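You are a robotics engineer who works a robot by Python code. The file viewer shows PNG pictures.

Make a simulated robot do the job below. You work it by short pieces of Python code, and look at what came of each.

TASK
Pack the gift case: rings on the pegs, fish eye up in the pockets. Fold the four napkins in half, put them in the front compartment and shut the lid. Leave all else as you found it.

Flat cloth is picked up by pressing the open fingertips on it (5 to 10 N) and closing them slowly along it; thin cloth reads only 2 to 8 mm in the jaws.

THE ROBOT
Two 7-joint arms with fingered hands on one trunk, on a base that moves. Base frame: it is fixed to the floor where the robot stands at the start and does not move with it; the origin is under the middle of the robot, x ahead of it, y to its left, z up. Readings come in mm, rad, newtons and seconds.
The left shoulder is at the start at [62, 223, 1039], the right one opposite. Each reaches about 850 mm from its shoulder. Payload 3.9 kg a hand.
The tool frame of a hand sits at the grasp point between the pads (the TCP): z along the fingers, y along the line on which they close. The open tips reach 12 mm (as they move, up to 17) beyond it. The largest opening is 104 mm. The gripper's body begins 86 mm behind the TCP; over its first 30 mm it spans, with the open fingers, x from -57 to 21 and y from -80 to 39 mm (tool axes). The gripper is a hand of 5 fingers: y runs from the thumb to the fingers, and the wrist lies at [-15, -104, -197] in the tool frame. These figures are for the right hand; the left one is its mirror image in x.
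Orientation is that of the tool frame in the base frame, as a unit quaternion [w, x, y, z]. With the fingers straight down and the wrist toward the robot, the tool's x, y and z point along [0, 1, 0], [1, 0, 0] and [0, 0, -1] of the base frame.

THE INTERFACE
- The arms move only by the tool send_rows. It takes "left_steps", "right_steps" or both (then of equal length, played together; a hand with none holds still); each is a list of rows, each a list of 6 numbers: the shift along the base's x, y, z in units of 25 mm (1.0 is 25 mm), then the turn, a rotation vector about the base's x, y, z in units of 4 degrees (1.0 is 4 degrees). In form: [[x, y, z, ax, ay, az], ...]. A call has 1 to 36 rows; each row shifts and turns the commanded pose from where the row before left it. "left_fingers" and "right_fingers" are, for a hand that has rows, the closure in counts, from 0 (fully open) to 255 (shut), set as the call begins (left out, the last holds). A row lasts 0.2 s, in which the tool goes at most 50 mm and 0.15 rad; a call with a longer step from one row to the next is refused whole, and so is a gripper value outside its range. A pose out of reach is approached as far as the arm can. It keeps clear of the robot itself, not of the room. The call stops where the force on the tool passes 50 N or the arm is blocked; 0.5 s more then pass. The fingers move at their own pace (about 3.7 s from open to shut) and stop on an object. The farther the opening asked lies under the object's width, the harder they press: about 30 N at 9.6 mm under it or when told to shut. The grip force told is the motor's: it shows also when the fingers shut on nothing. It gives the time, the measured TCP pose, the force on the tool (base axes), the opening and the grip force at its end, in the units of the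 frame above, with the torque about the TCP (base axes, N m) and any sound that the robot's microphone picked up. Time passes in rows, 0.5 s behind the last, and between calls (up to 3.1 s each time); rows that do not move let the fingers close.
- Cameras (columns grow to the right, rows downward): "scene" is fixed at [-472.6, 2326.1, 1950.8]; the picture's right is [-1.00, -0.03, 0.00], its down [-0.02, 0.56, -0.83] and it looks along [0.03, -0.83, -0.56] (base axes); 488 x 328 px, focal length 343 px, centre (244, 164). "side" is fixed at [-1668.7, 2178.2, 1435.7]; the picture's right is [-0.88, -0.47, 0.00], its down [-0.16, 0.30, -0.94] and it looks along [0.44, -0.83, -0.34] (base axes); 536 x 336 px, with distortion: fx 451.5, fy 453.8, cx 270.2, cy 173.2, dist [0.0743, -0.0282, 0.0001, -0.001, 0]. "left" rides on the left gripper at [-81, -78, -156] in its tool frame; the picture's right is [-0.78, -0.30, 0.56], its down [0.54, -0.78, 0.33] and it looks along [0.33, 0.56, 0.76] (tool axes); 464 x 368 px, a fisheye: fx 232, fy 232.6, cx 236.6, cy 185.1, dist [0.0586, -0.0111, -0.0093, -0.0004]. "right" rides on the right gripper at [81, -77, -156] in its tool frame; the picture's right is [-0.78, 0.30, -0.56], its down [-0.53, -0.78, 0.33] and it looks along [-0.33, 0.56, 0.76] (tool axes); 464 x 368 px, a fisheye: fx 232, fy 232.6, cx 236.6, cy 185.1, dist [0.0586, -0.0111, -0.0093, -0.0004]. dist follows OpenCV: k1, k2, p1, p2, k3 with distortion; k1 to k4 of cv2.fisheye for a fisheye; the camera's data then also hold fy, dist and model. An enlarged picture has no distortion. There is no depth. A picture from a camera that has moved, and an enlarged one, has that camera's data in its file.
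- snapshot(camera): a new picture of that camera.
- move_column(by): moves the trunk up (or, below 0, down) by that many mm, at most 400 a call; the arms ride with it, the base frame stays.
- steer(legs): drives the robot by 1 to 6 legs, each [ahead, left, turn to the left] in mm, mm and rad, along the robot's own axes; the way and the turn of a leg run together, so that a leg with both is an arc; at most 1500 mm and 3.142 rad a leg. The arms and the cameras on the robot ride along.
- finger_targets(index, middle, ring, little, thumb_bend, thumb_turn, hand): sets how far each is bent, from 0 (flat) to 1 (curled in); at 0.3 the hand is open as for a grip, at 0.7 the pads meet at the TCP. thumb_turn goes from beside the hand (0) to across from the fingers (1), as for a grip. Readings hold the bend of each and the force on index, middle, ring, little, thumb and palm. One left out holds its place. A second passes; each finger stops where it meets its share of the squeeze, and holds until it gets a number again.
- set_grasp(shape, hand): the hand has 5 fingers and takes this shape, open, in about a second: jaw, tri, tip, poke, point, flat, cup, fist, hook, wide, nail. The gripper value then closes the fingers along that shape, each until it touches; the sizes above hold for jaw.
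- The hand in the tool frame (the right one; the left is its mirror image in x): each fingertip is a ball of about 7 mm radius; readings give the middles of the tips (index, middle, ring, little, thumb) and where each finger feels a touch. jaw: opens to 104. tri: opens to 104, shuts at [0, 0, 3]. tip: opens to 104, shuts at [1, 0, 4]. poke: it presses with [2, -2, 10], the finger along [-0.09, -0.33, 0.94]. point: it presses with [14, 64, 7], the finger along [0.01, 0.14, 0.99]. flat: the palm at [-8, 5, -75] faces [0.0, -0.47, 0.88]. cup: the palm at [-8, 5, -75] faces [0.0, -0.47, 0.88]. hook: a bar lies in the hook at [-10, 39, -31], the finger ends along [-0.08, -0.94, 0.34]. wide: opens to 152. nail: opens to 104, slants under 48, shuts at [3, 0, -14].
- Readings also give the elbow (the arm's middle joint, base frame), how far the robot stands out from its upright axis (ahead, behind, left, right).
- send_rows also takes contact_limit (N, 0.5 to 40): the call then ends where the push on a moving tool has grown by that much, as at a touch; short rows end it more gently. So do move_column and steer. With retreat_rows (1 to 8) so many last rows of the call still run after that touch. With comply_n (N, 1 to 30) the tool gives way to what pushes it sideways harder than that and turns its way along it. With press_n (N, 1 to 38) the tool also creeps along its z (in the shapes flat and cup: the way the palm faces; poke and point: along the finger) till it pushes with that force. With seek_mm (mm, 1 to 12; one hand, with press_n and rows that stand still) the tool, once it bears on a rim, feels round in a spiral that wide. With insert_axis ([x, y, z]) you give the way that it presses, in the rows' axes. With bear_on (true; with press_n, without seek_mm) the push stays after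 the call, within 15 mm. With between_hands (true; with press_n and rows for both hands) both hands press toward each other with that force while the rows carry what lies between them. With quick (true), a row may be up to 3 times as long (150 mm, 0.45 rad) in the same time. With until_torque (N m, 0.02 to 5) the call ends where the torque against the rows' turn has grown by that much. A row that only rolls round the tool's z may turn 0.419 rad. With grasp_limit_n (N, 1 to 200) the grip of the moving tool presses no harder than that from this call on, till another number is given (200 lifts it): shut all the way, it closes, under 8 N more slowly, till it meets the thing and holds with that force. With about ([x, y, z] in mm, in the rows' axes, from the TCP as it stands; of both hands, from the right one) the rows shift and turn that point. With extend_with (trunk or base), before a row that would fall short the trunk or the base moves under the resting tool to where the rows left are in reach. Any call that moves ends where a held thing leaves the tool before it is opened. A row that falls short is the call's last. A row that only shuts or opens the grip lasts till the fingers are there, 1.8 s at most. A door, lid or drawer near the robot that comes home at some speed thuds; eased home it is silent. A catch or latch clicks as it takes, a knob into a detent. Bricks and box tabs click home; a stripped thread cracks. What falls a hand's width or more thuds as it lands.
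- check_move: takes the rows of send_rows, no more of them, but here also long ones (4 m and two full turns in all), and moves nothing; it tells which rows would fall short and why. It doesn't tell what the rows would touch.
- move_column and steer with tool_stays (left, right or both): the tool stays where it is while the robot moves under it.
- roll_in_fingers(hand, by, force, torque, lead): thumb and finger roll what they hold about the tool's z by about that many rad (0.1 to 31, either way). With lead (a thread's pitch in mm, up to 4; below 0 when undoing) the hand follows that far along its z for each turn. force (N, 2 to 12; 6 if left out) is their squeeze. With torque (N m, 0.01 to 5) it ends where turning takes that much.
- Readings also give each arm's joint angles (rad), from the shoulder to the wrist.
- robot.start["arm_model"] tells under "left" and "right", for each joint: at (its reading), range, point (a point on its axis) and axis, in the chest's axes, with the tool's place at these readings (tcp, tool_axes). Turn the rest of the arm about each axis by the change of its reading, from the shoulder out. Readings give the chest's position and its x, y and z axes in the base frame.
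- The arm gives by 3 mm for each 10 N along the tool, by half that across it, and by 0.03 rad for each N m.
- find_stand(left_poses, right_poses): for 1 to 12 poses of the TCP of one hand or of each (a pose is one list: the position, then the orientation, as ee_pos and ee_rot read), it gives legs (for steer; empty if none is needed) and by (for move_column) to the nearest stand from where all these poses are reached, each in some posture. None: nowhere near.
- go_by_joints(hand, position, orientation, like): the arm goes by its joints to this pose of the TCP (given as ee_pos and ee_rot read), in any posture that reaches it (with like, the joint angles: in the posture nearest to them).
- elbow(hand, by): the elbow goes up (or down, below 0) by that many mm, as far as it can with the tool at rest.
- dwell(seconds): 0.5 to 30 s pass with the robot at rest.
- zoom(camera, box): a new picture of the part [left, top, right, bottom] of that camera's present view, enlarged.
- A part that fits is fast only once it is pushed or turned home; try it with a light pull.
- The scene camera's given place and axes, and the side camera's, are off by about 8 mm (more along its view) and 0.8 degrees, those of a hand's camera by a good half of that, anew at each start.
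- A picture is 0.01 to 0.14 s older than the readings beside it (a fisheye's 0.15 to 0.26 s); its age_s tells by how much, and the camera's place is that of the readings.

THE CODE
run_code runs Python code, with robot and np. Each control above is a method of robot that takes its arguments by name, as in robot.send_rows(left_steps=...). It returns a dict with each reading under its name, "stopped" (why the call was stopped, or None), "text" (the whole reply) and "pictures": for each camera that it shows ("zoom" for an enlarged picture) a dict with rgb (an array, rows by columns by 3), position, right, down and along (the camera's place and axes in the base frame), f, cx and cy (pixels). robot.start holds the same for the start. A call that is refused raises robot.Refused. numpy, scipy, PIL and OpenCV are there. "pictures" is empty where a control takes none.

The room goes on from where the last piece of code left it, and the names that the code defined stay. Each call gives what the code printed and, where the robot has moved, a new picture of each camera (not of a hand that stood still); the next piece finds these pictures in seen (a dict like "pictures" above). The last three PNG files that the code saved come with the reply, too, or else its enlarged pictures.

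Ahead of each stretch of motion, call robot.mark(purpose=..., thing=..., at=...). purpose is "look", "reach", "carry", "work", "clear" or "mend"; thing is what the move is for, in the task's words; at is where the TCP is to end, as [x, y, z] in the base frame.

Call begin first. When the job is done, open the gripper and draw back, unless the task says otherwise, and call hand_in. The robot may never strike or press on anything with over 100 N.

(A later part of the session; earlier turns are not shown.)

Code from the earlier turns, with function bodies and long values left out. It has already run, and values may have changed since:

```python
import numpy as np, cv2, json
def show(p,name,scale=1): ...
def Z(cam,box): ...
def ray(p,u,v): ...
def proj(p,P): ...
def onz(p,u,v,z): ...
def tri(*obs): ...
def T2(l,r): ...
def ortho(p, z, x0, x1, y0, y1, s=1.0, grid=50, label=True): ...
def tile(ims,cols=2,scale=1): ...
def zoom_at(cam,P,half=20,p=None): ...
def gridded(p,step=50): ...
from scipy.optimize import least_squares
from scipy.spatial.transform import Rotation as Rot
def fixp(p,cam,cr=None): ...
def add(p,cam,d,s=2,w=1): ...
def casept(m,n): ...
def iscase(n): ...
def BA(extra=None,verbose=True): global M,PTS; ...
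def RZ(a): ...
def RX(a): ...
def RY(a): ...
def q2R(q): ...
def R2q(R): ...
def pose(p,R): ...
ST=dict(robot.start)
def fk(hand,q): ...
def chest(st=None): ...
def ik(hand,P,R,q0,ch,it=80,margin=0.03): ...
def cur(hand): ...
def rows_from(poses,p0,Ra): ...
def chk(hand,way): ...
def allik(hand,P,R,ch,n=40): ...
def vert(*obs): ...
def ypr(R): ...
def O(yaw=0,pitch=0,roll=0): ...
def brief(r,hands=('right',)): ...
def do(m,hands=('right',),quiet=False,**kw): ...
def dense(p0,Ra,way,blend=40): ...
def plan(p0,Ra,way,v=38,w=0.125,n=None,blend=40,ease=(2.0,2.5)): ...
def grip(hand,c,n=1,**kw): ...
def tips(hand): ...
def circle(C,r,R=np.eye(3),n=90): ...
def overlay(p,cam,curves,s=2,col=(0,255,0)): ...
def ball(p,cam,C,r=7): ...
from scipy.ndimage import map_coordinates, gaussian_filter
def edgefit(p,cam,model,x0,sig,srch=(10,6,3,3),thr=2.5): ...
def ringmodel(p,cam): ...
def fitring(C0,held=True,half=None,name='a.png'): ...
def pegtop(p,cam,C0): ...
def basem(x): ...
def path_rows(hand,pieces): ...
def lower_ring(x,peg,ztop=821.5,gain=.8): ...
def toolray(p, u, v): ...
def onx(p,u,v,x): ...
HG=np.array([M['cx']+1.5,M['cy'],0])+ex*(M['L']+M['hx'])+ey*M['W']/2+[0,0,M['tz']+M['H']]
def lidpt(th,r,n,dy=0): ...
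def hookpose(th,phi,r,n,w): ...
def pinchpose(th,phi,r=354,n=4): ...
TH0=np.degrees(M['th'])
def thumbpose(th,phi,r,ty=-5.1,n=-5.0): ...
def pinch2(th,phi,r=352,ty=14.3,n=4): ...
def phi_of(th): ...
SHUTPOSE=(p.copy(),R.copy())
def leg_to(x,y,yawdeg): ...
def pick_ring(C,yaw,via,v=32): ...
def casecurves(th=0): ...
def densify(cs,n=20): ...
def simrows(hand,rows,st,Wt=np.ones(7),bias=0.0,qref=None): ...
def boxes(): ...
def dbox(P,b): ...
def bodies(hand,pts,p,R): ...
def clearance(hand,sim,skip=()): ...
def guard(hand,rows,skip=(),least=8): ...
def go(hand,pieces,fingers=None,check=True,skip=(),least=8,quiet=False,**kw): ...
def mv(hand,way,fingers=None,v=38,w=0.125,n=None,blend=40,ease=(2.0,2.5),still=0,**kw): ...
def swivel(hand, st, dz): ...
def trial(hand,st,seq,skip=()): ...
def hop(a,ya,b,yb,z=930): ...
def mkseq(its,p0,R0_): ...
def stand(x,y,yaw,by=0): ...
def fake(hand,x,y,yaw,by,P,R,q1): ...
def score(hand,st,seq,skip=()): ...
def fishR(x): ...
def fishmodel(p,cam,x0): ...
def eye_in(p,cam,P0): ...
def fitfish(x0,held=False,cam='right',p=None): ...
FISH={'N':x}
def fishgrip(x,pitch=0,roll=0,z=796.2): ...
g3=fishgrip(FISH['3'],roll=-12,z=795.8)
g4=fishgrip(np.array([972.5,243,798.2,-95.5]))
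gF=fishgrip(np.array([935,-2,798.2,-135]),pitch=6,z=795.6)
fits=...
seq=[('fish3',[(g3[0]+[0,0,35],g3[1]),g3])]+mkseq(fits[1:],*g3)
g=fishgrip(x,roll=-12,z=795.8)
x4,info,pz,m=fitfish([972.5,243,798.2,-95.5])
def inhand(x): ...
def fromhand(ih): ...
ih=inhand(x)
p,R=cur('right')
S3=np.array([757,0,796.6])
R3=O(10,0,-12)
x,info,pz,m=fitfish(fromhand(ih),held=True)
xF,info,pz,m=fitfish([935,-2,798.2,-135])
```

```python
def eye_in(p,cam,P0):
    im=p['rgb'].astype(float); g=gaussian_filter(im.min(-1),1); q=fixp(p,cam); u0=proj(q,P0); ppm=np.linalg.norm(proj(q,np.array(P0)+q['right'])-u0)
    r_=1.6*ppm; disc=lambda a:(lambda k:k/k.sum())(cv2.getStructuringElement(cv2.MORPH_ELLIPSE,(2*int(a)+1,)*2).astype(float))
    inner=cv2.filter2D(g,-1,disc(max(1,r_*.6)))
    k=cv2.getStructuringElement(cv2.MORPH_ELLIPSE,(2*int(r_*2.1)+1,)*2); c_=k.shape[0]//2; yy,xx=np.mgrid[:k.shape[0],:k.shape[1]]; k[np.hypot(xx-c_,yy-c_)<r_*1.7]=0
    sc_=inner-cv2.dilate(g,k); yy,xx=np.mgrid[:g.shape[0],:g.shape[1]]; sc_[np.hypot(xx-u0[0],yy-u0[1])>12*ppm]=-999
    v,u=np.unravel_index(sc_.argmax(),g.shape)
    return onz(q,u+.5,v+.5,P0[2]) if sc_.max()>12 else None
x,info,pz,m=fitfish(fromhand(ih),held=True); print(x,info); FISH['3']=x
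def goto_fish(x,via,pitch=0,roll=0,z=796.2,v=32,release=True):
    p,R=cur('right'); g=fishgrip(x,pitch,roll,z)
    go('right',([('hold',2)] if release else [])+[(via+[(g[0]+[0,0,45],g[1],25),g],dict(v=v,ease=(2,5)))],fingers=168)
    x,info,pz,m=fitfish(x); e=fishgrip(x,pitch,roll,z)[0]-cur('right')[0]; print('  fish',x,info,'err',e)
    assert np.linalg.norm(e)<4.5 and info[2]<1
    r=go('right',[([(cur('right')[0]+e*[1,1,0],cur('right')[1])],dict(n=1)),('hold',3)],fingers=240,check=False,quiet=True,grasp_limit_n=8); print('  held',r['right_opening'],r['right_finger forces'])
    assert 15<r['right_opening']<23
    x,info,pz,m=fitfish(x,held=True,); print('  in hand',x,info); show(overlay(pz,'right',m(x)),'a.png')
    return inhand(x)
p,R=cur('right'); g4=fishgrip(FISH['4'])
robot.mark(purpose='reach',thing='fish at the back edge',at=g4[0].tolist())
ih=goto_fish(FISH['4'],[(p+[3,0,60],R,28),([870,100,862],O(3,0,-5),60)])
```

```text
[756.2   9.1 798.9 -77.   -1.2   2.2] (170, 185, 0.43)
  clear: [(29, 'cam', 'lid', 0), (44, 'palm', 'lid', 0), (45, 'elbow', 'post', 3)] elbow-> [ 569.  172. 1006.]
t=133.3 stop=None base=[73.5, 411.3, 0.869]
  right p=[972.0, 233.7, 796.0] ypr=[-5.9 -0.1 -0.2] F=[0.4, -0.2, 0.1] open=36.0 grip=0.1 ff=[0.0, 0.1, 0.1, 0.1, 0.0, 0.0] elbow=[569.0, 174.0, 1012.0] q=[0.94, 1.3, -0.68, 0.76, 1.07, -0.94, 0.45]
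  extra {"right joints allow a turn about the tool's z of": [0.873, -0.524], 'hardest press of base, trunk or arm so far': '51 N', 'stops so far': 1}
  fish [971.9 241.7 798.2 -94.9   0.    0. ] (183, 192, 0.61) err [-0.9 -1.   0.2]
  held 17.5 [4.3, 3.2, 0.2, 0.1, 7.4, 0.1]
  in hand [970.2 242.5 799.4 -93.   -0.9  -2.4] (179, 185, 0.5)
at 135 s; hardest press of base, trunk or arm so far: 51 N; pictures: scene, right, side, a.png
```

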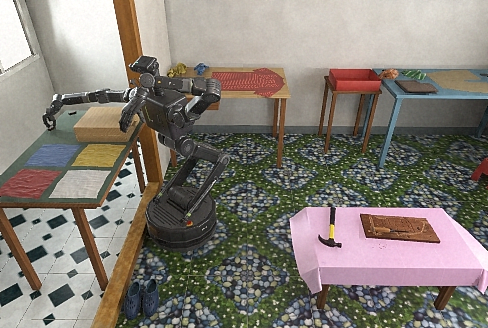

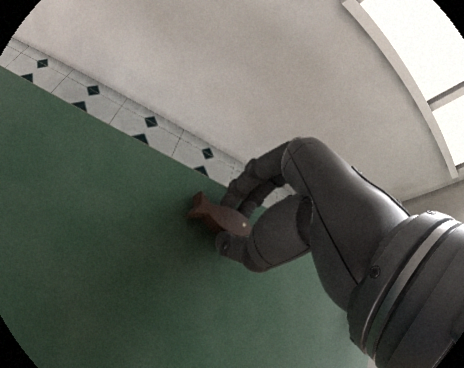

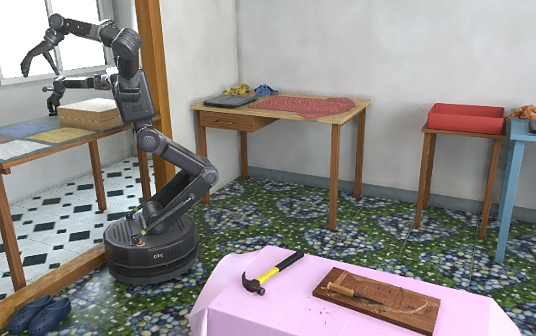

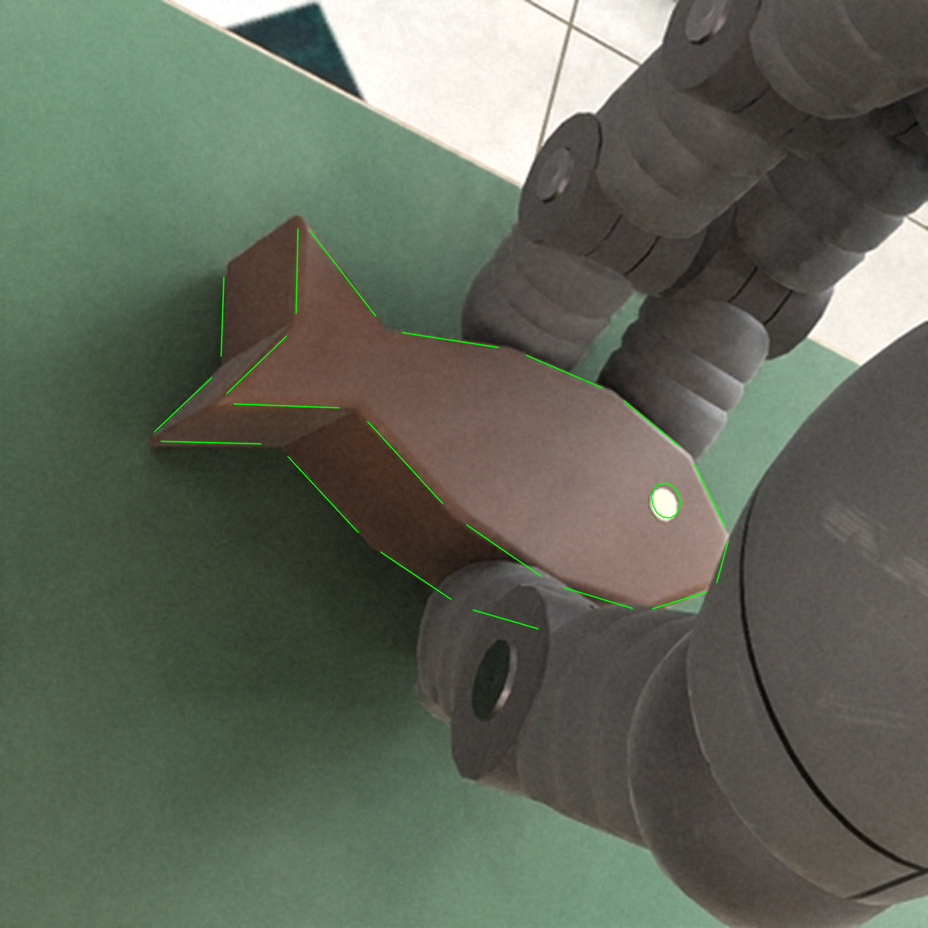

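```python
p,R=cur('right'); S4=np.array([814,-8,797.0]); R4=O(10)
robot.mark(purpose='carry',thing='fish at the back edge (out from under the lid)',at=S4.tolist())
r=mv('right',[(p+[-6,-6,58],R,30),(S4+[8,8,56],R4,28),(S4,R4)],v=32,ease=(2,5))
FISH['4']=fromhand(ih); print(FISH['4'])
p,R=cur('right'); gF=fishgrip(FISH['F'],pitch=6,z=795.6)
robot.mark(purpose='reach',thing='far-right fish',at=gF[0].tolist())
ih=goto_fish(FISH['F'],[(p+[2,0,48],R,22)],pitch=6,z=795.6,v=28)
p,R=cur('right'); S5=np.array([871,-17,p[2]+.8]); R5=O(14,6)
robot.mark(purpose='carry',thing='far-right fish (out from beside the lid)',at=S5.tolist())
r=mv('right',[(p+[-2,0,36],R,16),(S5+[3,0,36],R5,16),(S5,R5)],v=22,ease=(2,4))
x,info,pz,m=fitfish(fromhand(ih),held=True); print(x,info); FISH['F']=x
```

```text
clear: [(54, 'elbow', 'post', 14), (55, 'cam', 'lid', 14), (60, 'elbow', 'lid', 0)] elbow-> [ 442.   28. 1109.]
t=138.6 stop=None base=[73.5, 411.3, 0.869]
  right p=[813.2, -7.8, 796.6] ypr=[10.2  0.   0.3] F=[0.2, -0.4, 0.3] open=16.8 grip=8.0 ff=[4.7, 3.0, 0.0, 0.0, 7.7, 0.0] elbow=[437.0, 27.0, 1103.0] q=[1.39, 2.0, -1.82, 1.05, 2.36, -0.6, -0.6]
  extra {'right_touch': [[8.4, 9.9, 4.1], [-7.3, 9.0, 3.9], None, None, [-0.8, -12.2, 2.8]], "right joints allow a turn about the tool's z of": [2.269, -0.524], 'hardest press of base, trunk or arm so far': '51 N', 'stops so far': 1}
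[809.7   2.  799.8 -76.8   0.4  -2.6]
  clear: [(49, 'elbow', 'post', 3), (55, 'fore', 'post', 3), (56, 'cam', 'lid', 0)] elbow-> [ 539.  111. 1042.]
t=143.4 stop=None base=[73.5, 411.3, 0.869]
  right p=[930.0, -9.1, 795.9] ypr=[-46.6   6.   -0.2] F=[-0.4, -0.3, 0.7] open=34.0 grip=0.0 ff=[0.1, 0.1, 0.0, 0.1, 0.6, 0.0] elbow=[537.0, 115.0, 1032.0] q=[0.07, 1.46, -0.07, 0.63, 0.99, -0.91, 1.01]
  extra {'right_touch': [None, None, None, None, [3.1, -29.0, 12.1]], "right joints allow a turn about the tool's z of": [0.0, 0.0], 'hardest press of base, trunk or arm so far': '51 N', 'stops so far': 1}
  fish [ 933.5    1.   798.2 -136.7   -0.     0.6] (174, 192, 0.67) err [-3.3  4.2 -0.3]
Traceback (most recent call last):
  File "code60", line 8, in <module>
    ih=goto_fish(FISH['F'],[(p+[2,0,48],R,22)],pitch=6,z=795.6,v=28)
  File "code59", line 15, in goto_fish
    assert np.linalg.norm(e)<4.5 and info[2]<1
           ^^^^^^^^^^^^^^^^^^^^^^^^^^^^^^^^^^^
AssertionError
at 143 s; hardest press of base, trunk or arm so far: 51 N; pictures: scene, right, side, 251_zoom.png
```

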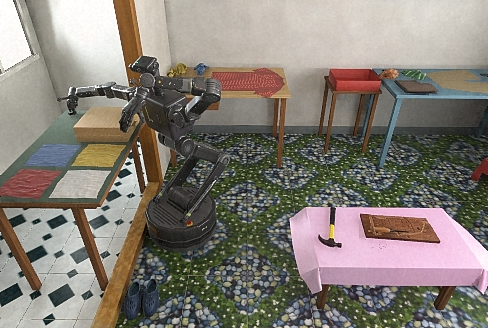

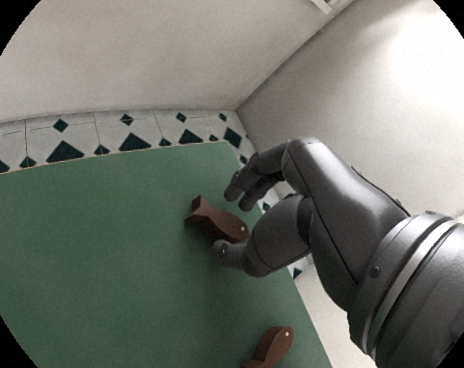

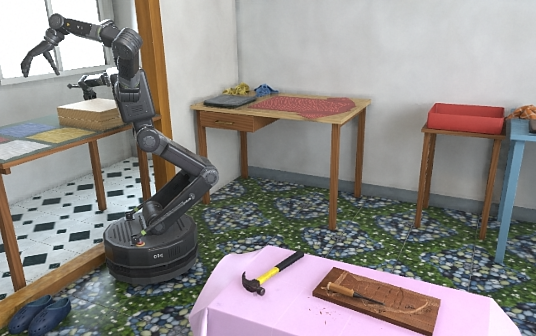

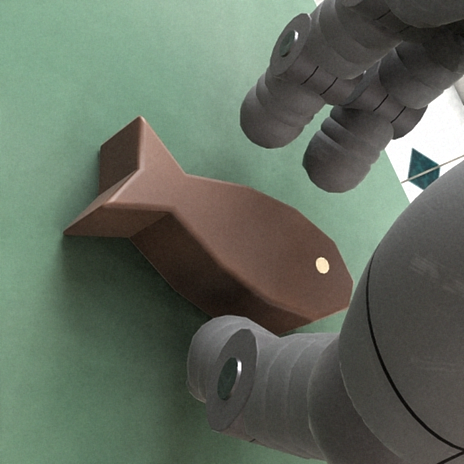

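```python
p,R=cur('right')
r=go('right',[([(p+[-2.8,3.6,1.0],R)],dict(n=1)),('hold',3)],fingers=240,check=False,quiet=True); print(r['right_opening'],r['right_finger forces'])
assert 15<r['right_opening']<23
x,info,pz,m=fitfish([933.5,1,798.2,-136.7],held=True); print(x,info); ih=inhand(x); show(overlay(pz,'right',m(x)),'a.png')
p,R=cur('right'); S5=np.array([871,-17,p[2]+.6]); R5=O(14,6)
robot.mark(purpose='carry',thing='far-right fish (out from beside the lid)',at=S5.tolist())
r=mv('right',[(p+[-2,0,36],R,16),(S5+[3,0,36],R5,16),(S5,R5)],v=22,ease=(2,4))
x,info,pz,m=fitfish(fromhand(ih),held=True); print(x,info); FISH['F']=x
```

```text
16.0 [4.5, 3.7, 0.0, 0.0, 8.1, 0.1]
[ 931.3   -0.   799.2 -132.5   -2.    -1.7] (170, 185, 0.49)
  clear: [(15, 'elbow', 'lid', 14), (27, 'upper', 'lid', 14), (37, 'fore', 'lid', 14)] elbow-> [482.  72. 969.]
t=148.2 stop=None base=[73.5, 411.3, 0.869]
  right p=[870.9, -17.5, 798.1] ypr=[13.7  6.3  0.1] F=[-0.1, -0.3, -0.1] open=16.0 grip=8.2 ff=[4.5, 3.7, 0.1, 0.0, 8.0, 0.1] elbow=[481.0, 75.0, 969.0] q=[-0.37, 1.17, 1.25, 0.66, 1.3, -1.08, -0.76]
  extra {'right_touch': [[9.2, 9.0, 3.5], [-7.7, 9.4, 4.1], None, None, [0.7, -13.2, 3.0]], "right joints allow a turn about the tool's z of": [1.745, -0.175], 'hardest press of base, trunk or arm so far': '51 N', 'stops so far': 1}
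[870.3 -12.3 799.  -72.4   0.6  -1.3] (176, 185, 0.47)
at 148 s; hardest press of base, trunk or arm so far: 51 N; pictures: scene, right, side, a.png
```

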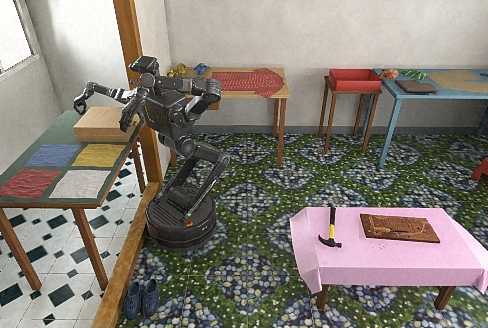

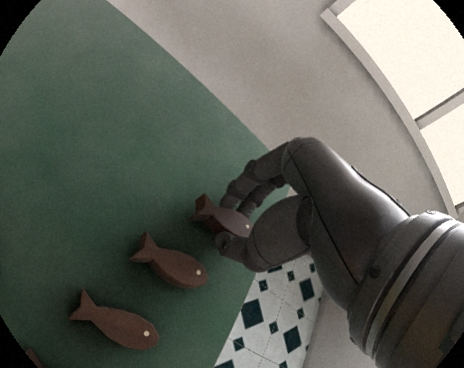

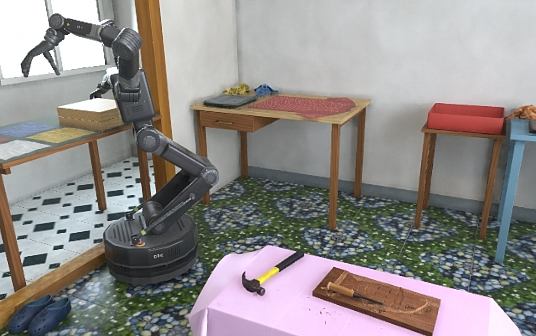

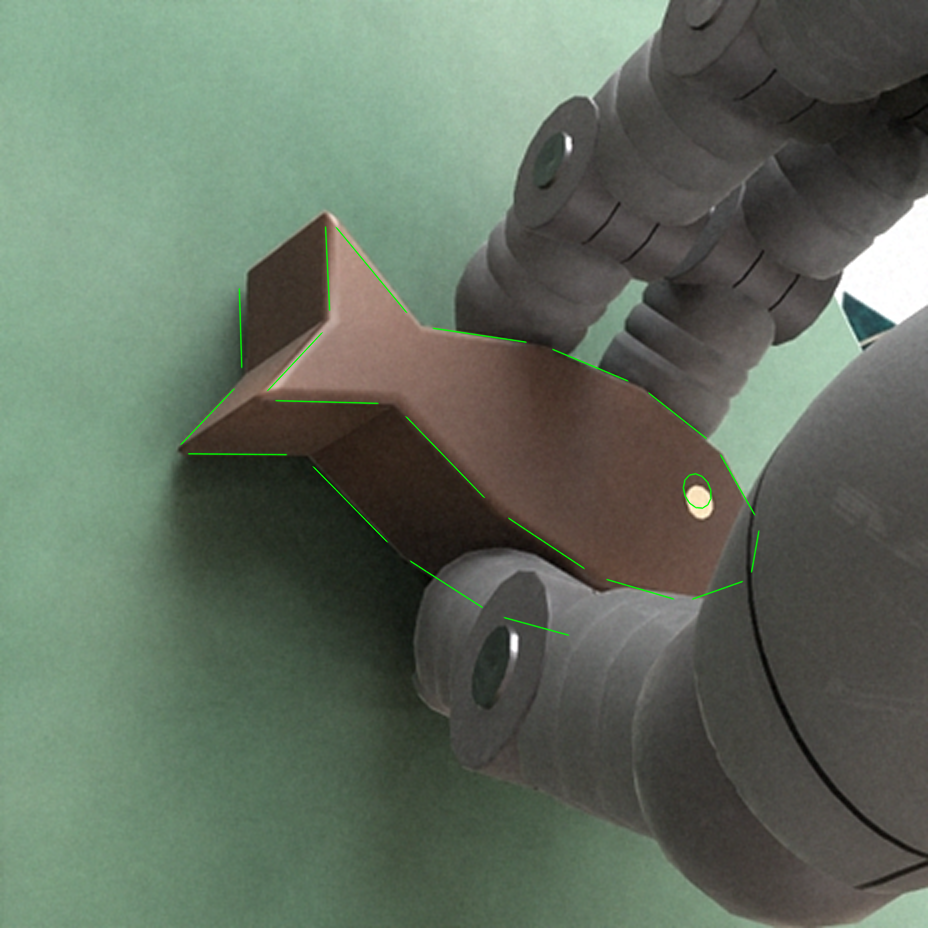

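```python
def after(hand,st,way):
    p0=np.array(st[hand+'_ee_pos'],float); Ra=q2R(st[hand+'_ee_rot']); sim=simrows(hand,rows_from(plan(p0,Ra,way,v=30),p0,Ra),st)
    s2=dict(st); q,pts,p,R=sim[-1]; s2[hand+'_joint angles']=q; s2[hand+'_ee_pos']=p; s2[hand+'_ee_rot']=R2q(R); return s2
def simstand(hand,st,a,b,n=12,stays=True):
    st=dict(st); sims=[]
    for s_ in np.linspace(0,1,n)[1:]:
        ch=stand(*(np.array(a)*(1-s_)+np.array(b)*s_)); st['chest position']=ch[0]; st['chest axes']=ch[1].T
        sim=simrows(hand,[[0]*6],st); st[hand+'_joint angles']=sim[-1][0]; sims+=sim
    q,pts,p,R=sims[-1]; print('  stand',b,'err',round(np.linalg.norm(ch[1]@fk(hand,q)[0]+ch[0]-p)),q.round(2).tolist(),pts[3].round(),clearance(hand,sims)[:2]); return st
p,R=cur('right')
for mid,ym in (([680,220,990],25),([690,260,1000],25)):
    w1=[(p+[0,0,60],R,25),([800,90,950],O(20,3),80),(mid,O(ym))]
    s1_=trial('right',ST,[('out',w1)])
    s2_=simstand('right',s1_,(73.5,411,50,25),(73.5,411,50,220))
    s3_=simstand('right',s2_,(73.5,411,50,220),(45,450,0,220))
    back=[([470,240,1010],O(8,45),60),([345,234,925],O(2,70),40),(SHUTPOSE[0]+[-30,0,11],SHUTPOSE[1])]
    s4_=trial('right',s3_,[('tab',back)])
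```

```text
out     err  0 [-0.62, 1.03, 1.63, 2.03, 1.31, -1.81, 0.21] [434.  41. 959.] [(11, 'elbow', 'lid', 12), (23, 'upper', 'lid', 12)]
  stand (73.5, 411, 50, 220) err 0 [-0.67, 0.74, 1.03, 2.03, 0.96, -1.31, 0.13] [ 344.   22. 1083.] [(22, 'elbow', 'lid', 0), (34, 'upper', 'lid', 0)]
  stand (45, 450, 0, 220) err 0 [0.96, 0.48, -0.62, 1.18, 0.88, -1.21, -0.12] [ 308.   84. 1116.] [(12, 'elbow', 'post', 3), (24, 'upper', 'post', 3)]
  tab     err  0 [-0.51, -0.23, 0.33, 1.45, -0.44, 1.16, 0.34] [-85. 293. 983.] [(100, 'palm', 'lid', 15), (103, 'palm', 'table', 17)]
  out     err  0 [-0.61, 1.13, 1.56, 2.04, 1.31, -1.78, 0.33] [458.  49. 979.] [(15, 'elbow', 'lid', 0), (27, 'upper', 'lid', 0)]
  stand (73.5, 411, 50, 220) err 0 [-0.72, 0.89, 0.94, 2.04, 0.95, -1.25, 0.33] [ 378.   14. 1117.] [(39, 'elbow', 'lid', 0), (40, 'elbow', 'post', 10)]
  stand (45, 450, 0, 220) err 123 [-1.13, 2.55, 0.73, 1.22, 2.07, -0.39, 0.09] [ 314.   53. 1376.] [(11, 'elbow', 'post', 2), (23, 'upper', 'post', 2)]
  tab     err 451 [-0.53, 0.27, -0.28, 1.46, -2.75, -1.14, -2.98] [-89. 143. 989.] [(75, 'elbow', 'post', 6), (87, 'upper', 'post', 6)]
at 148 s; hardest press of base, trunk or arm so far: 51 N; pictures: none, as the robot has not moved
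```

```python
for mid,mid2 in (([800,110,945],[690,290,950]),([800,110,945],[700,330,950]),([820,130,960],[700,300,940])):
    w1=[(p+[0,0,70],R,30),(mid,O(18,5))]
    s1_=trial('right',ST,[('out',w1)])
    s2_=simstand('right',s1_,(73.5,411,50,25),(73.5,411,50,220))
    s2_=trial('right',s2_,[('fwd',[(mid2,O(25,8))])])
    s3_=simstand('right',s2_,(73.5,411,50,220),(45,450,0,220))
    s4_=trial('right',s3_,[('tab',back)])
```

```text
out     err  0 [-0.6, 1.05, 1.54, 1.51, 1.17, -1.48, -0.15] [440.  44. 961.] [(14, 'elbow', 'lid', 7), (26, 'upper', 'lid', 7)]
  stand (73.5, 411, 50, 220) err 0 [-0.52, 0.85, 1.01, 1.4, 1.05, -1.04, -0.23] [ 390.   40. 1089.] [(23, 'elbow', 'lid', 0), (35, 'upper', 'lid', 0)]
  fwd     err  0 [-0.51, 0.64, 0.76, 2.06, 0.69, -1.15, 0.22] [ 339.   58. 1041.] [(65, 'elbow', 'post', 1), (77, 'upper', 'post', 1)]
  stand (45, 450, 0, 220) err 0 [0.8, 0.31, -0.48, 1.21, 0.66, -1.06, -0.12] [ 294.  136. 1065.] [(79, 'elbow', 'post', 2), (91, 'upper', 'post', 2)]
  tab     err  0 [-0.55, -0.08, 0.14, 1.45, -0.19, 1.11, 0.17] [-98. 249. 982.] [(100, 'palm', 'lid', 15), (103, 'palm', 'table', 17)]
  out     err  0 [-0.6, 1.05, 1.54, 1.51, 1.17, -1.48, -0.15] [440.  44. 961.] [(14, 'elbow', 'lid', 7), (26, 'upper', 'lid', 7)]
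  stand (73.5, 411, 50, 220) err 0 [-0.52, 0.85, 1.01, 1.4, 1.05, -1.04, -0.23] [ 390.   40. 1089.] [(23, 'elbow', 'lid', 0), (35, 'upper', 'lid', 0)]
  fwd     err  0 [-0.4, 0.69, 0.62, 2.04, 0.6, -1.17, 0.33] [ 368.   73. 1040.] [(66, 'elbow', 'post', 0), (78, 'upper', 'post', 0)]
  stand (45, 450, 0, 220) err 0 [0.84, 0.22, -0.52, 1.14, 0.6, -1.04, -0.07] [ 307.  163. 1070.] [(89, 'elbow', 'lid', 0), (96, 'elbow', 'post', 1)]
  tab     err  0 [-0.54, -0.1, 0.17, 1.45, -0.24, 1.11, 0.2] [-96. 257. 982.] [(100, 'palm', 'lid', 16), (103, 'palm', 'table', 18)]
  out     err  0 [-0.59, 1.13, 1.5, 1.47, 1.17, -1.47, -0.11] [460.  51. 977.] [(15, 'elbow', 'lid', 0), (27, 'upper', 'lid', 0)]
  stand (73.5, 411, 50, 220) err 0 [-0.53, 0.95, 0.93, 1.37, 1.08, -1.0, -0.14] [ 411.   37. 1111.] [(36, 'elbow', 'lid', 0), (48, 'upper', 'lid', 0)]
  fwd     err  0 [-0.53, 0.72, 0.69, 2.02, 0.67, -1.07, 0.31] [ 355.   48. 1057.] [(61, 'elbow', 'post', 2), (73, 'upper', 'post', 2)]
  stand (45, 450, 0, 220) err 0 [0.84, 0.29, -0.54, 1.13, 0.68, -1.0, -0.11] [ 302.  142. 1072.] [(69, 'elbow', 'post', 1), (81, 'upper', 'post', 1)]
  tab     err  0 [-0.54, -0.12, 0.19, 1.45, -0.26, 1.12, 0.22] [-95. 261. 982.] [(100, 'palm', 'lid', 16), (103, 'palm', 'table', 18)]
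at 148 s; hardest press of base, trunk or arm so far: 51 N; pictures: none, as the robot has not moved
```

```python
p,R=cur('right')
robot.mark(purpose='reach',thing='lid',at=[368.,235.,830.])
r=go('right',[('hold',2),([(p+[0,0,70],R,30),([820,130,960],O(18,5))],dict(v=30))],fingers=172)
for k,x0 in (('F',FISH['F']),('4',FISH['4']),('3',FISH['3'])):
    pass
r=do('move_column',by=195,tool_stays='right'); assert not r['stopped']
r=mv('right',[([700,300,940],O(25,8))],v=36)
r=do('steer',legs=[leg_to(46,450,0)],tool_stays='right',hands=('right','left')); assert not r['stopped']
_=trial('right',ST,[('tab',back)])
print(chk('right',plan(*cur('right'),back)).split('\n')[0])
```

```text
clear: [(13, 'elbow', 'lid', 1), (25, 'upper', 'lid', 1), (35, 'fore', 'lid', 1)] elbow-> [460.  51. 977.]
t=152.2 stop=None base=[73.5, 411.3, 0.869]
  right p=[818.9, 130.6, 960.1] ypr=[18.   5.2 -0.3] F=[-0.1, -0.4, 0.0] open=32.8 grip=0.1 ff=[0.0, 0.1, 0.0, 0.1, 0.0, 0.0] elbow=[456.0, 52.0, 981.0] q=[-0.62, 1.13, 1.51, 1.47, 1.18, -1.46, -0.1]
  extra {"right joints allow a turn about the tool's z of": [1.571, -1.396], 'hardest press of base, trunk or arm so far': '51 N', 'stops so far': 1}
t=155.6 stop=None base=[73.6, 411.4, 0.869]
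  right p=[819.2, 129.9, 958.7] ypr=[17.9  5.  -0. ] F=[0.0, -0.4, 0.1] open=32.8 grip=0.0 ff=[0.0, 0.0, 0.1, 0.0, 0.0, 0.0] elbow=[409.0, 38.0, 1118.0] q=[-0.56, 0.96, 0.93, 1.36, 1.1, -0.98, -0.14]
  extra {'hardest press of base, trunk or arm so far': '51 N', 'stops so far': 1}
  clear: [(58, 'elbow', 'post', 2), (70, 'upper', 'post', 2), (80, 'fore', 'post', 2)] elbow-> [ 356.   44. 1065.]
t=158.1 stop=None base=[73.5, 411.3, 0.869]
  right p=[699.6, 300.5, 941.7] ypr=[25.2  7.8 -0.2] F=[-0.1, -0.3, 0.1] open=32.8 grip=0.0 ff=[0.0, 0.1, 0.0, 0.0, 0.0, 0.0] elbow=[355.0, 48.0, 1066.0] q=[-0.56, 0.74, 0.69, 2.01, 0.69, -1.05, 0.32]
  extra {"right joints allow a turn about the tool's z of": [4.189, -3.491], 'hardest press of base, trunk or arm so far': '51 N', 'stops so far': 1}
t=165.7 stop=None base=[44.5, 451.6, -0.008]
  right p=[700.8, 299.3, 940.6] ypr=[24.7  7.6 -0.3] F=[-0.2, -0.4, 0.2] open=32.8 grip=0.1 ff=[0.0, 0.1, 0.0, 0.0, 0.0, 0.1] elbow=[301.0, 147.0, 1073.0] q=[0.83, 0.29, -0.52, 1.13, 0.67, -1.02, -0.12]
  left p=[439.0, 719.5, 1366.7] ypr=[-0.2  0.2 -0.4] F=[0.1, 0.6, 0.0] open=103.5 grip=0.0 ff=[0.1, 0.1, 0.0, 0.1, 0.0, 0.0] elbow=[85.0, 902.0, 1510.0] q=[-0.04, 2.35, 0.59, 1.88, 2.08, -1.18, 0.69]
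  extra {'hardest press of base, trunk or arm so far': '51 N', 'stops so far': 1}
  tab     err  0 [-0.54, -0.08, 0.16, 1.44, -0.21, 1.12, 0.19] [-95. 255. 983.] [(100, 'palm', 'lid', 16), (103, 'palm', 'table', 18)]
every row is in reach
at 166 s; hardest press of base, trunk or arm so far: 51 N; pictures: scene, right, left, side
```

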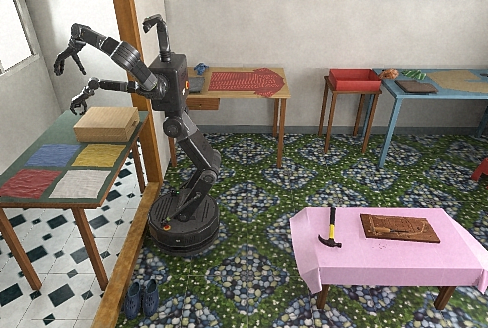

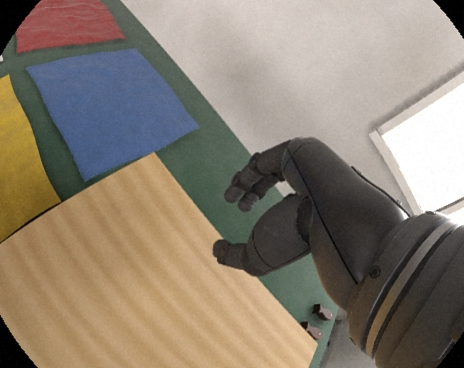

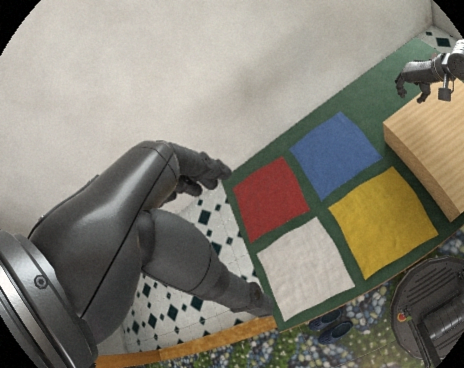

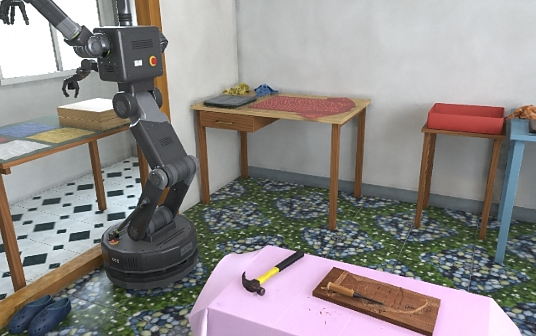

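```python
g=pinchpose(0,76,352.5)
r=mv('right',[([480,245,965],O(8,42),60),([340,235,935],O(2,70),45),(g[0]+[-34,0,0],g[1])],v=34,ease=(2,3))
a1=zoom_at('right',lidpt(0,350,3),60,None)
tabc=[np.array([lidpt(0,r_,2,y_) for r_,y_ in [(339.5,34),(360.3,34),(360.3,-34),(339.5,-34)]]),np.array([lidpt(0,339.5,0,y_) for y_ in (-100,0,100)])]
show(overlay(a1,'right',tabc),'a.png')
way=[g]+[pinchpose(t,phi_of(t),352.5) for t in range(4,93,4)]
print(chk('right',way).split('\n')[0])
```

```text
clear: [(101, 'palm', 'lid', 9), (104, 'wrist', 'lid', 7), (105, 'palm', 'table', 16)] elbow-> [-98. 259. 985.]
t=170.2 stop=None base=[44.5, 451.7, -0.007]
  right p=[336.2, 234.1, 836.5] ypr=[ 1.8 76.2 -0.1] F=[-0.9, -0.4, -0.9] open=32.8 grip=0.0 ff=[0.1, 0.0, 0.1, 0.0, 0.0, 0.1] elbow=[-100.0, 186.0, 988.0] q=[-0.56, 0.15, -0.12, 1.46, 0.18, 1.09, -0.08]
  extra {"right joints allow a turn about the tool's z of": [1.047, -5.061], 'hardest press of base, trunk or arm so far': '51 N', 'stops so far': 1}
every row is in reach
at 170 s; hardest press of base, trunk or arm so far: 51 N; pictures: scene, right, left, side, a.png
```

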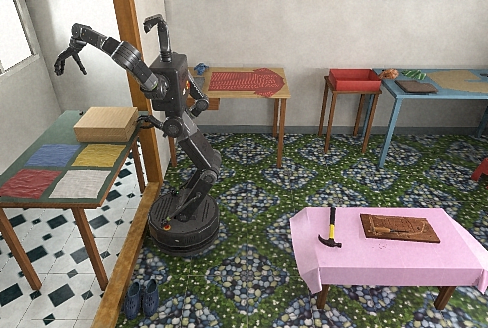

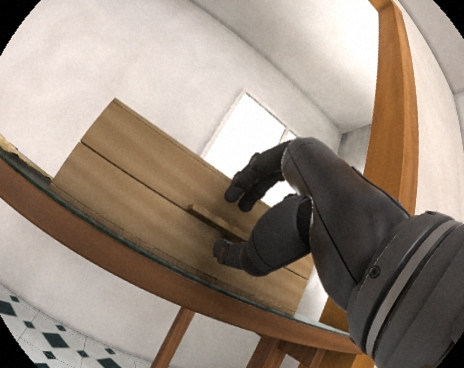

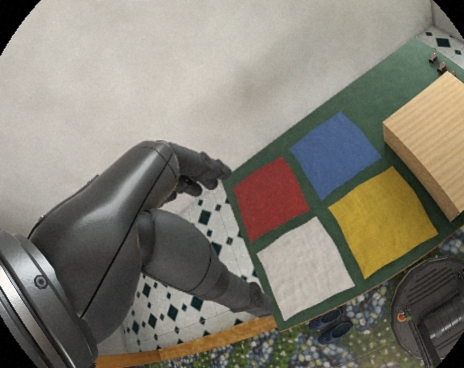

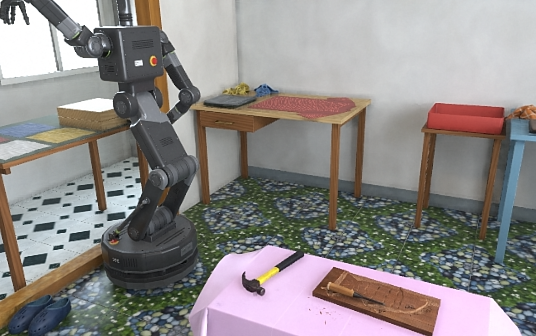

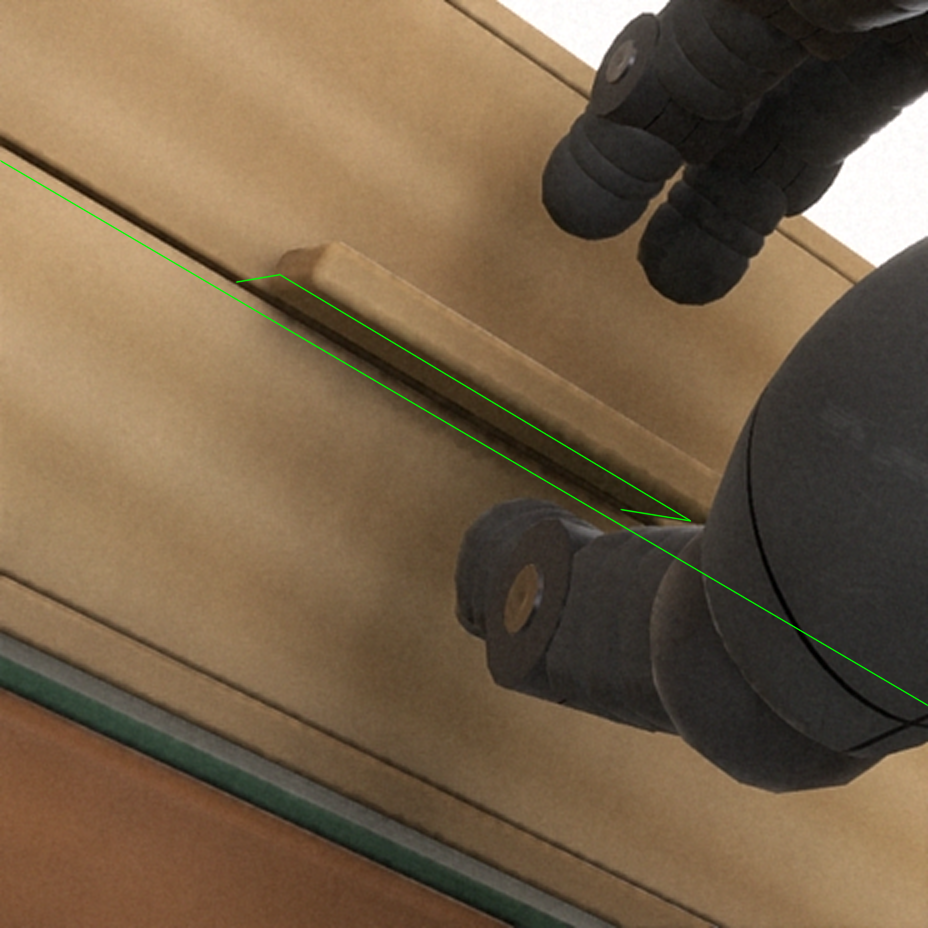

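```python
pw=Z('right',[40,80,260,260])
def front(x):
    sh=np.array([x[0],x[1],x[2]]); W2=M['W']/2; L_=lambda a,b,n=25: np.linspace(a,b,n)+sh
    f=lambda n,y,r_=340.2: lidpt(0,r_,n,y)
    return [L_(f(54,W2-5),f(54,30)),L_(f(50,W2),f(-46,W2)),L_(f(0,W2-5),f(0,45)),L_(f(-50.6,W2-5),f(-50.6,0)),L_(f(2,34,360.3),f(6,34,360.3),4),L_(f(6.5,32,360.3),f(6.5,-20,360.3),10)]
xf,info=edgefit(pw,'right',front,np.zeros(3),np.array([8,8,4]),srch=(12,8,4,3)); print(xf,info)
show(overlay(pw,'right',front(xf)),'a.png')
sn=Z('scene',[60,95,160,150]); show(overlay(sn,'scene',densify(casecurves())),'b.png')
```

```text
[-13.   -9.3  -1.1] (112, 114, 0.26)
at 170 s; hardest press of base, trunk or arm so far: 51 N; pictures: a.png, b.png
```

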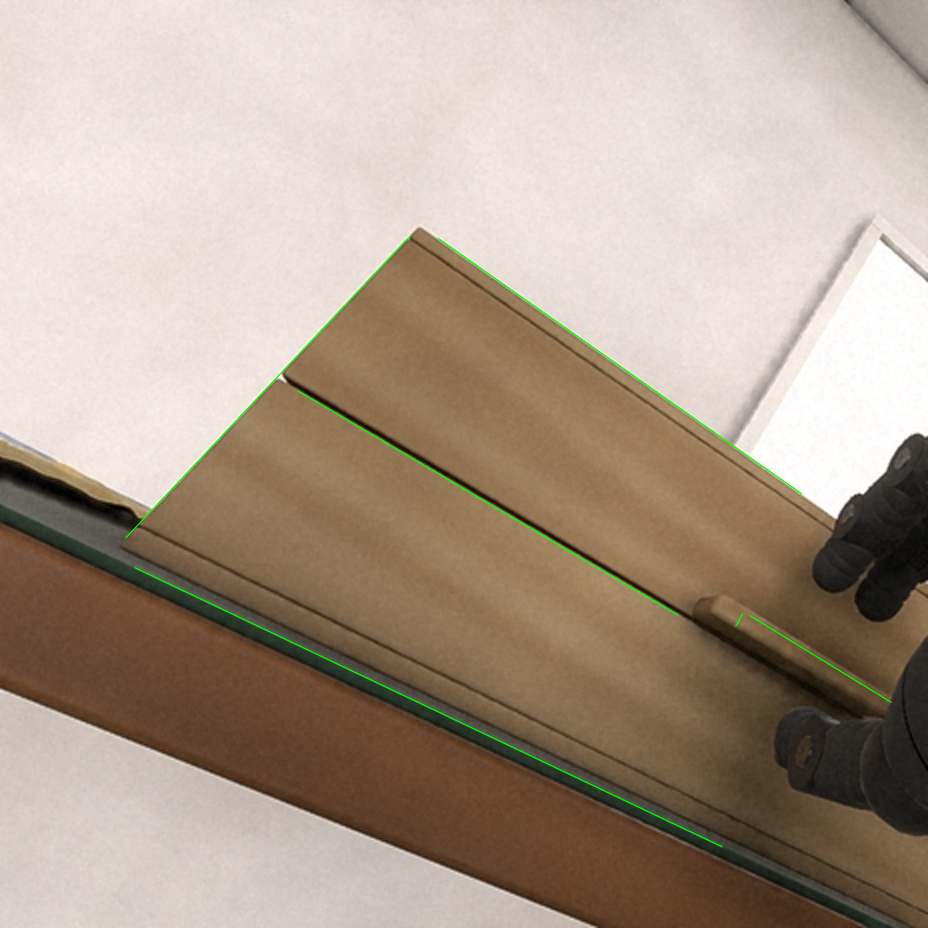

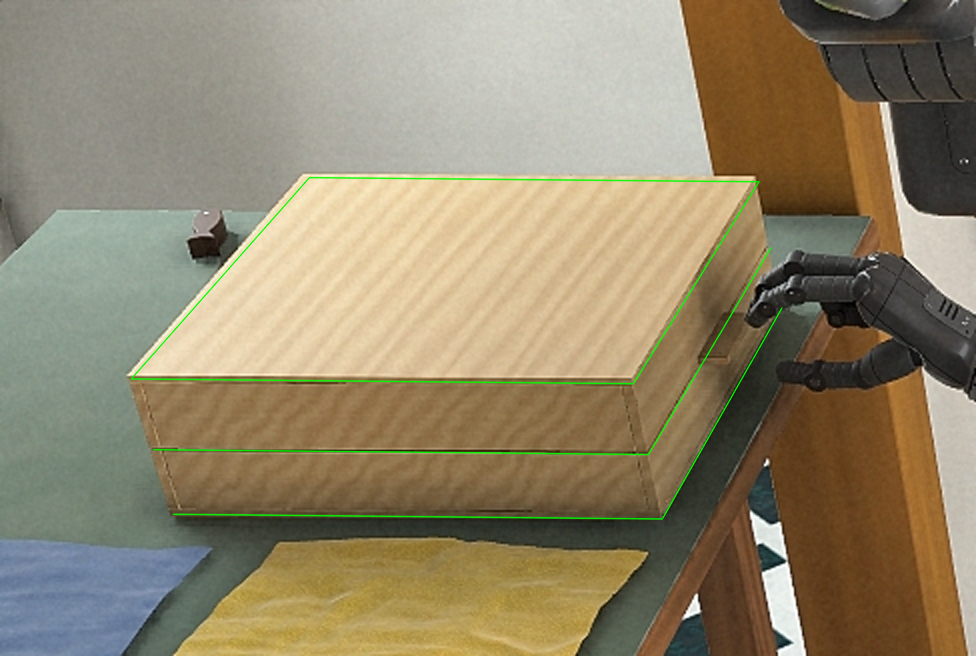

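```python
q=fixp(pw,'right'); W2=M['W']/2
P3=np.array([lidpt(0,340.2,54,W2),lidpt(0,340.2,0.3,W2),lidpt(0,340.2,-50.6,W2)]); U3=np.array([[417,227],[283,376],[122,547]])/2
s_=least_squares(lambda x:(proj(q,P3+x)-U3).ravel(),np.zeros(3)); print(s_.x,s_.fun)
q1_=fixp(a1,'right'); 
for dx in (-4,0,2,4): 
    o,d=ray(q1_,322/2,283/2); P=o+d*(lidpt(0,360.3,2,34)[0]+dx-o[0])/d[0]; print(dx,P-lidpt(0,360.3,2,34))
```

```text
[-5.6 -7.1  1.1] [ 1.2  1.  -0.6 -0.4 -0.4 -0.5]
-4 [-4.  -4.3  1. ]
0 [ 0.  -5.2  1.8]
2 [ 2.  -5.7  2.2]
4 [ 4.  -6.1  2.6]
at 170 s; hardest press of base, trunk or arm so far: 51 N; pictures: none, as the robot has not moved
```

```python
HG=HG+[-1,-4.5,1.0]
g=pinchpose(0,84,352); print(g[0])
robot.mark(purpose='work',thing='lid (open it again)',at=[float(v) for v in hookpose(TH0,42,351,18,49)[0]])
r=mv('right',[(g[0]+[-14,0,0],g[1],6),g],fingers=195,v=7,ease=(1,2),contact_limit=3)
r=grip('right',255,n=5,grasp_limit_n=10); print(ST['right_fingertips'],tips('right')[[0,1,4]])
show(Z('right',[180,170,290,280]),'a.png',2); show(Z('scene',[120,108,156,132]),'b.png',2)
```

```text
[371.3 230.4 835.9]
  clear: [(72, 'palm', 'lid', 6), (72, 'palm', 'table', 6), (77, 'palm', 'case', 6)] elbow-> [-51. 190. 965.]
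t=172.2 stop=None base=[44.5, 451.7, -0.007]
  right p=[370.8, 230.2, 835.6] ypr=[ 3.6 84.  -1.9] F=[-1.1, -0.6, -1.2] open=25.5 grip=0.1 ff=[0.0, 0.0, 0.1, 0.0, 0.0, 0.0] elbow=[-45.0, 169.0, 967.0] q=[-0.38, 0.21, -0.23, 1.26, 0.28, 1.27, -0.13]
  extra {"right joints allow a turn about the tool's z of": [1.396, -5.236], 'hardest press of base, trunk or arm so far': '51 N', 'stops so far': 1}
t=174.6 stop=None base=[44.6, 451.7, -0.007]
  right p=[370.7, 230.3, 836.0] ypr=[ 3.1 84.  -1.3] F=[-0.5, -0.9, 0.4] open=4.5 grip=10.2 ff=[6.0, 4.0, 0.1, 0.0, 8.3, 0.0] elbow=[-46.0, 169.0, 967.0] q=[-0.38, 0.21, -0.23, 1.26, 0.28, 1.27, -0.13]
  extra {'left_mean force': [0.08, 0.64, 0.09], 'right_mean force': [-0.95, -0.66, -0.38], 'right_touch': [[9.1, 3.7, 3.6], [-8.8, 3.7, 4.2], None, None, [-0.8, -4.2, 2.1]], "right joints allow a turn about the tool's z of": [1.396, -5.236], 'hardest press of base, trunk or arm so far': '51 N', 'stops so far': 1}
[[7.6, 8.9, 3.7], [-8.6, 9.5, 4.1], [-25.2, -6.6, -63.7], [-35.6, -7.1, -70.7], [0.2, -7.7, 1.6]] [[375.1 238.1 844.4]
 [376.  221.9 845. ]
 [371.5 230.5 828.2]]
at 175 s; hardest press of base, trunk or arm so far: 51 N; pictures: scene, right, side, a.png, b.png
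```

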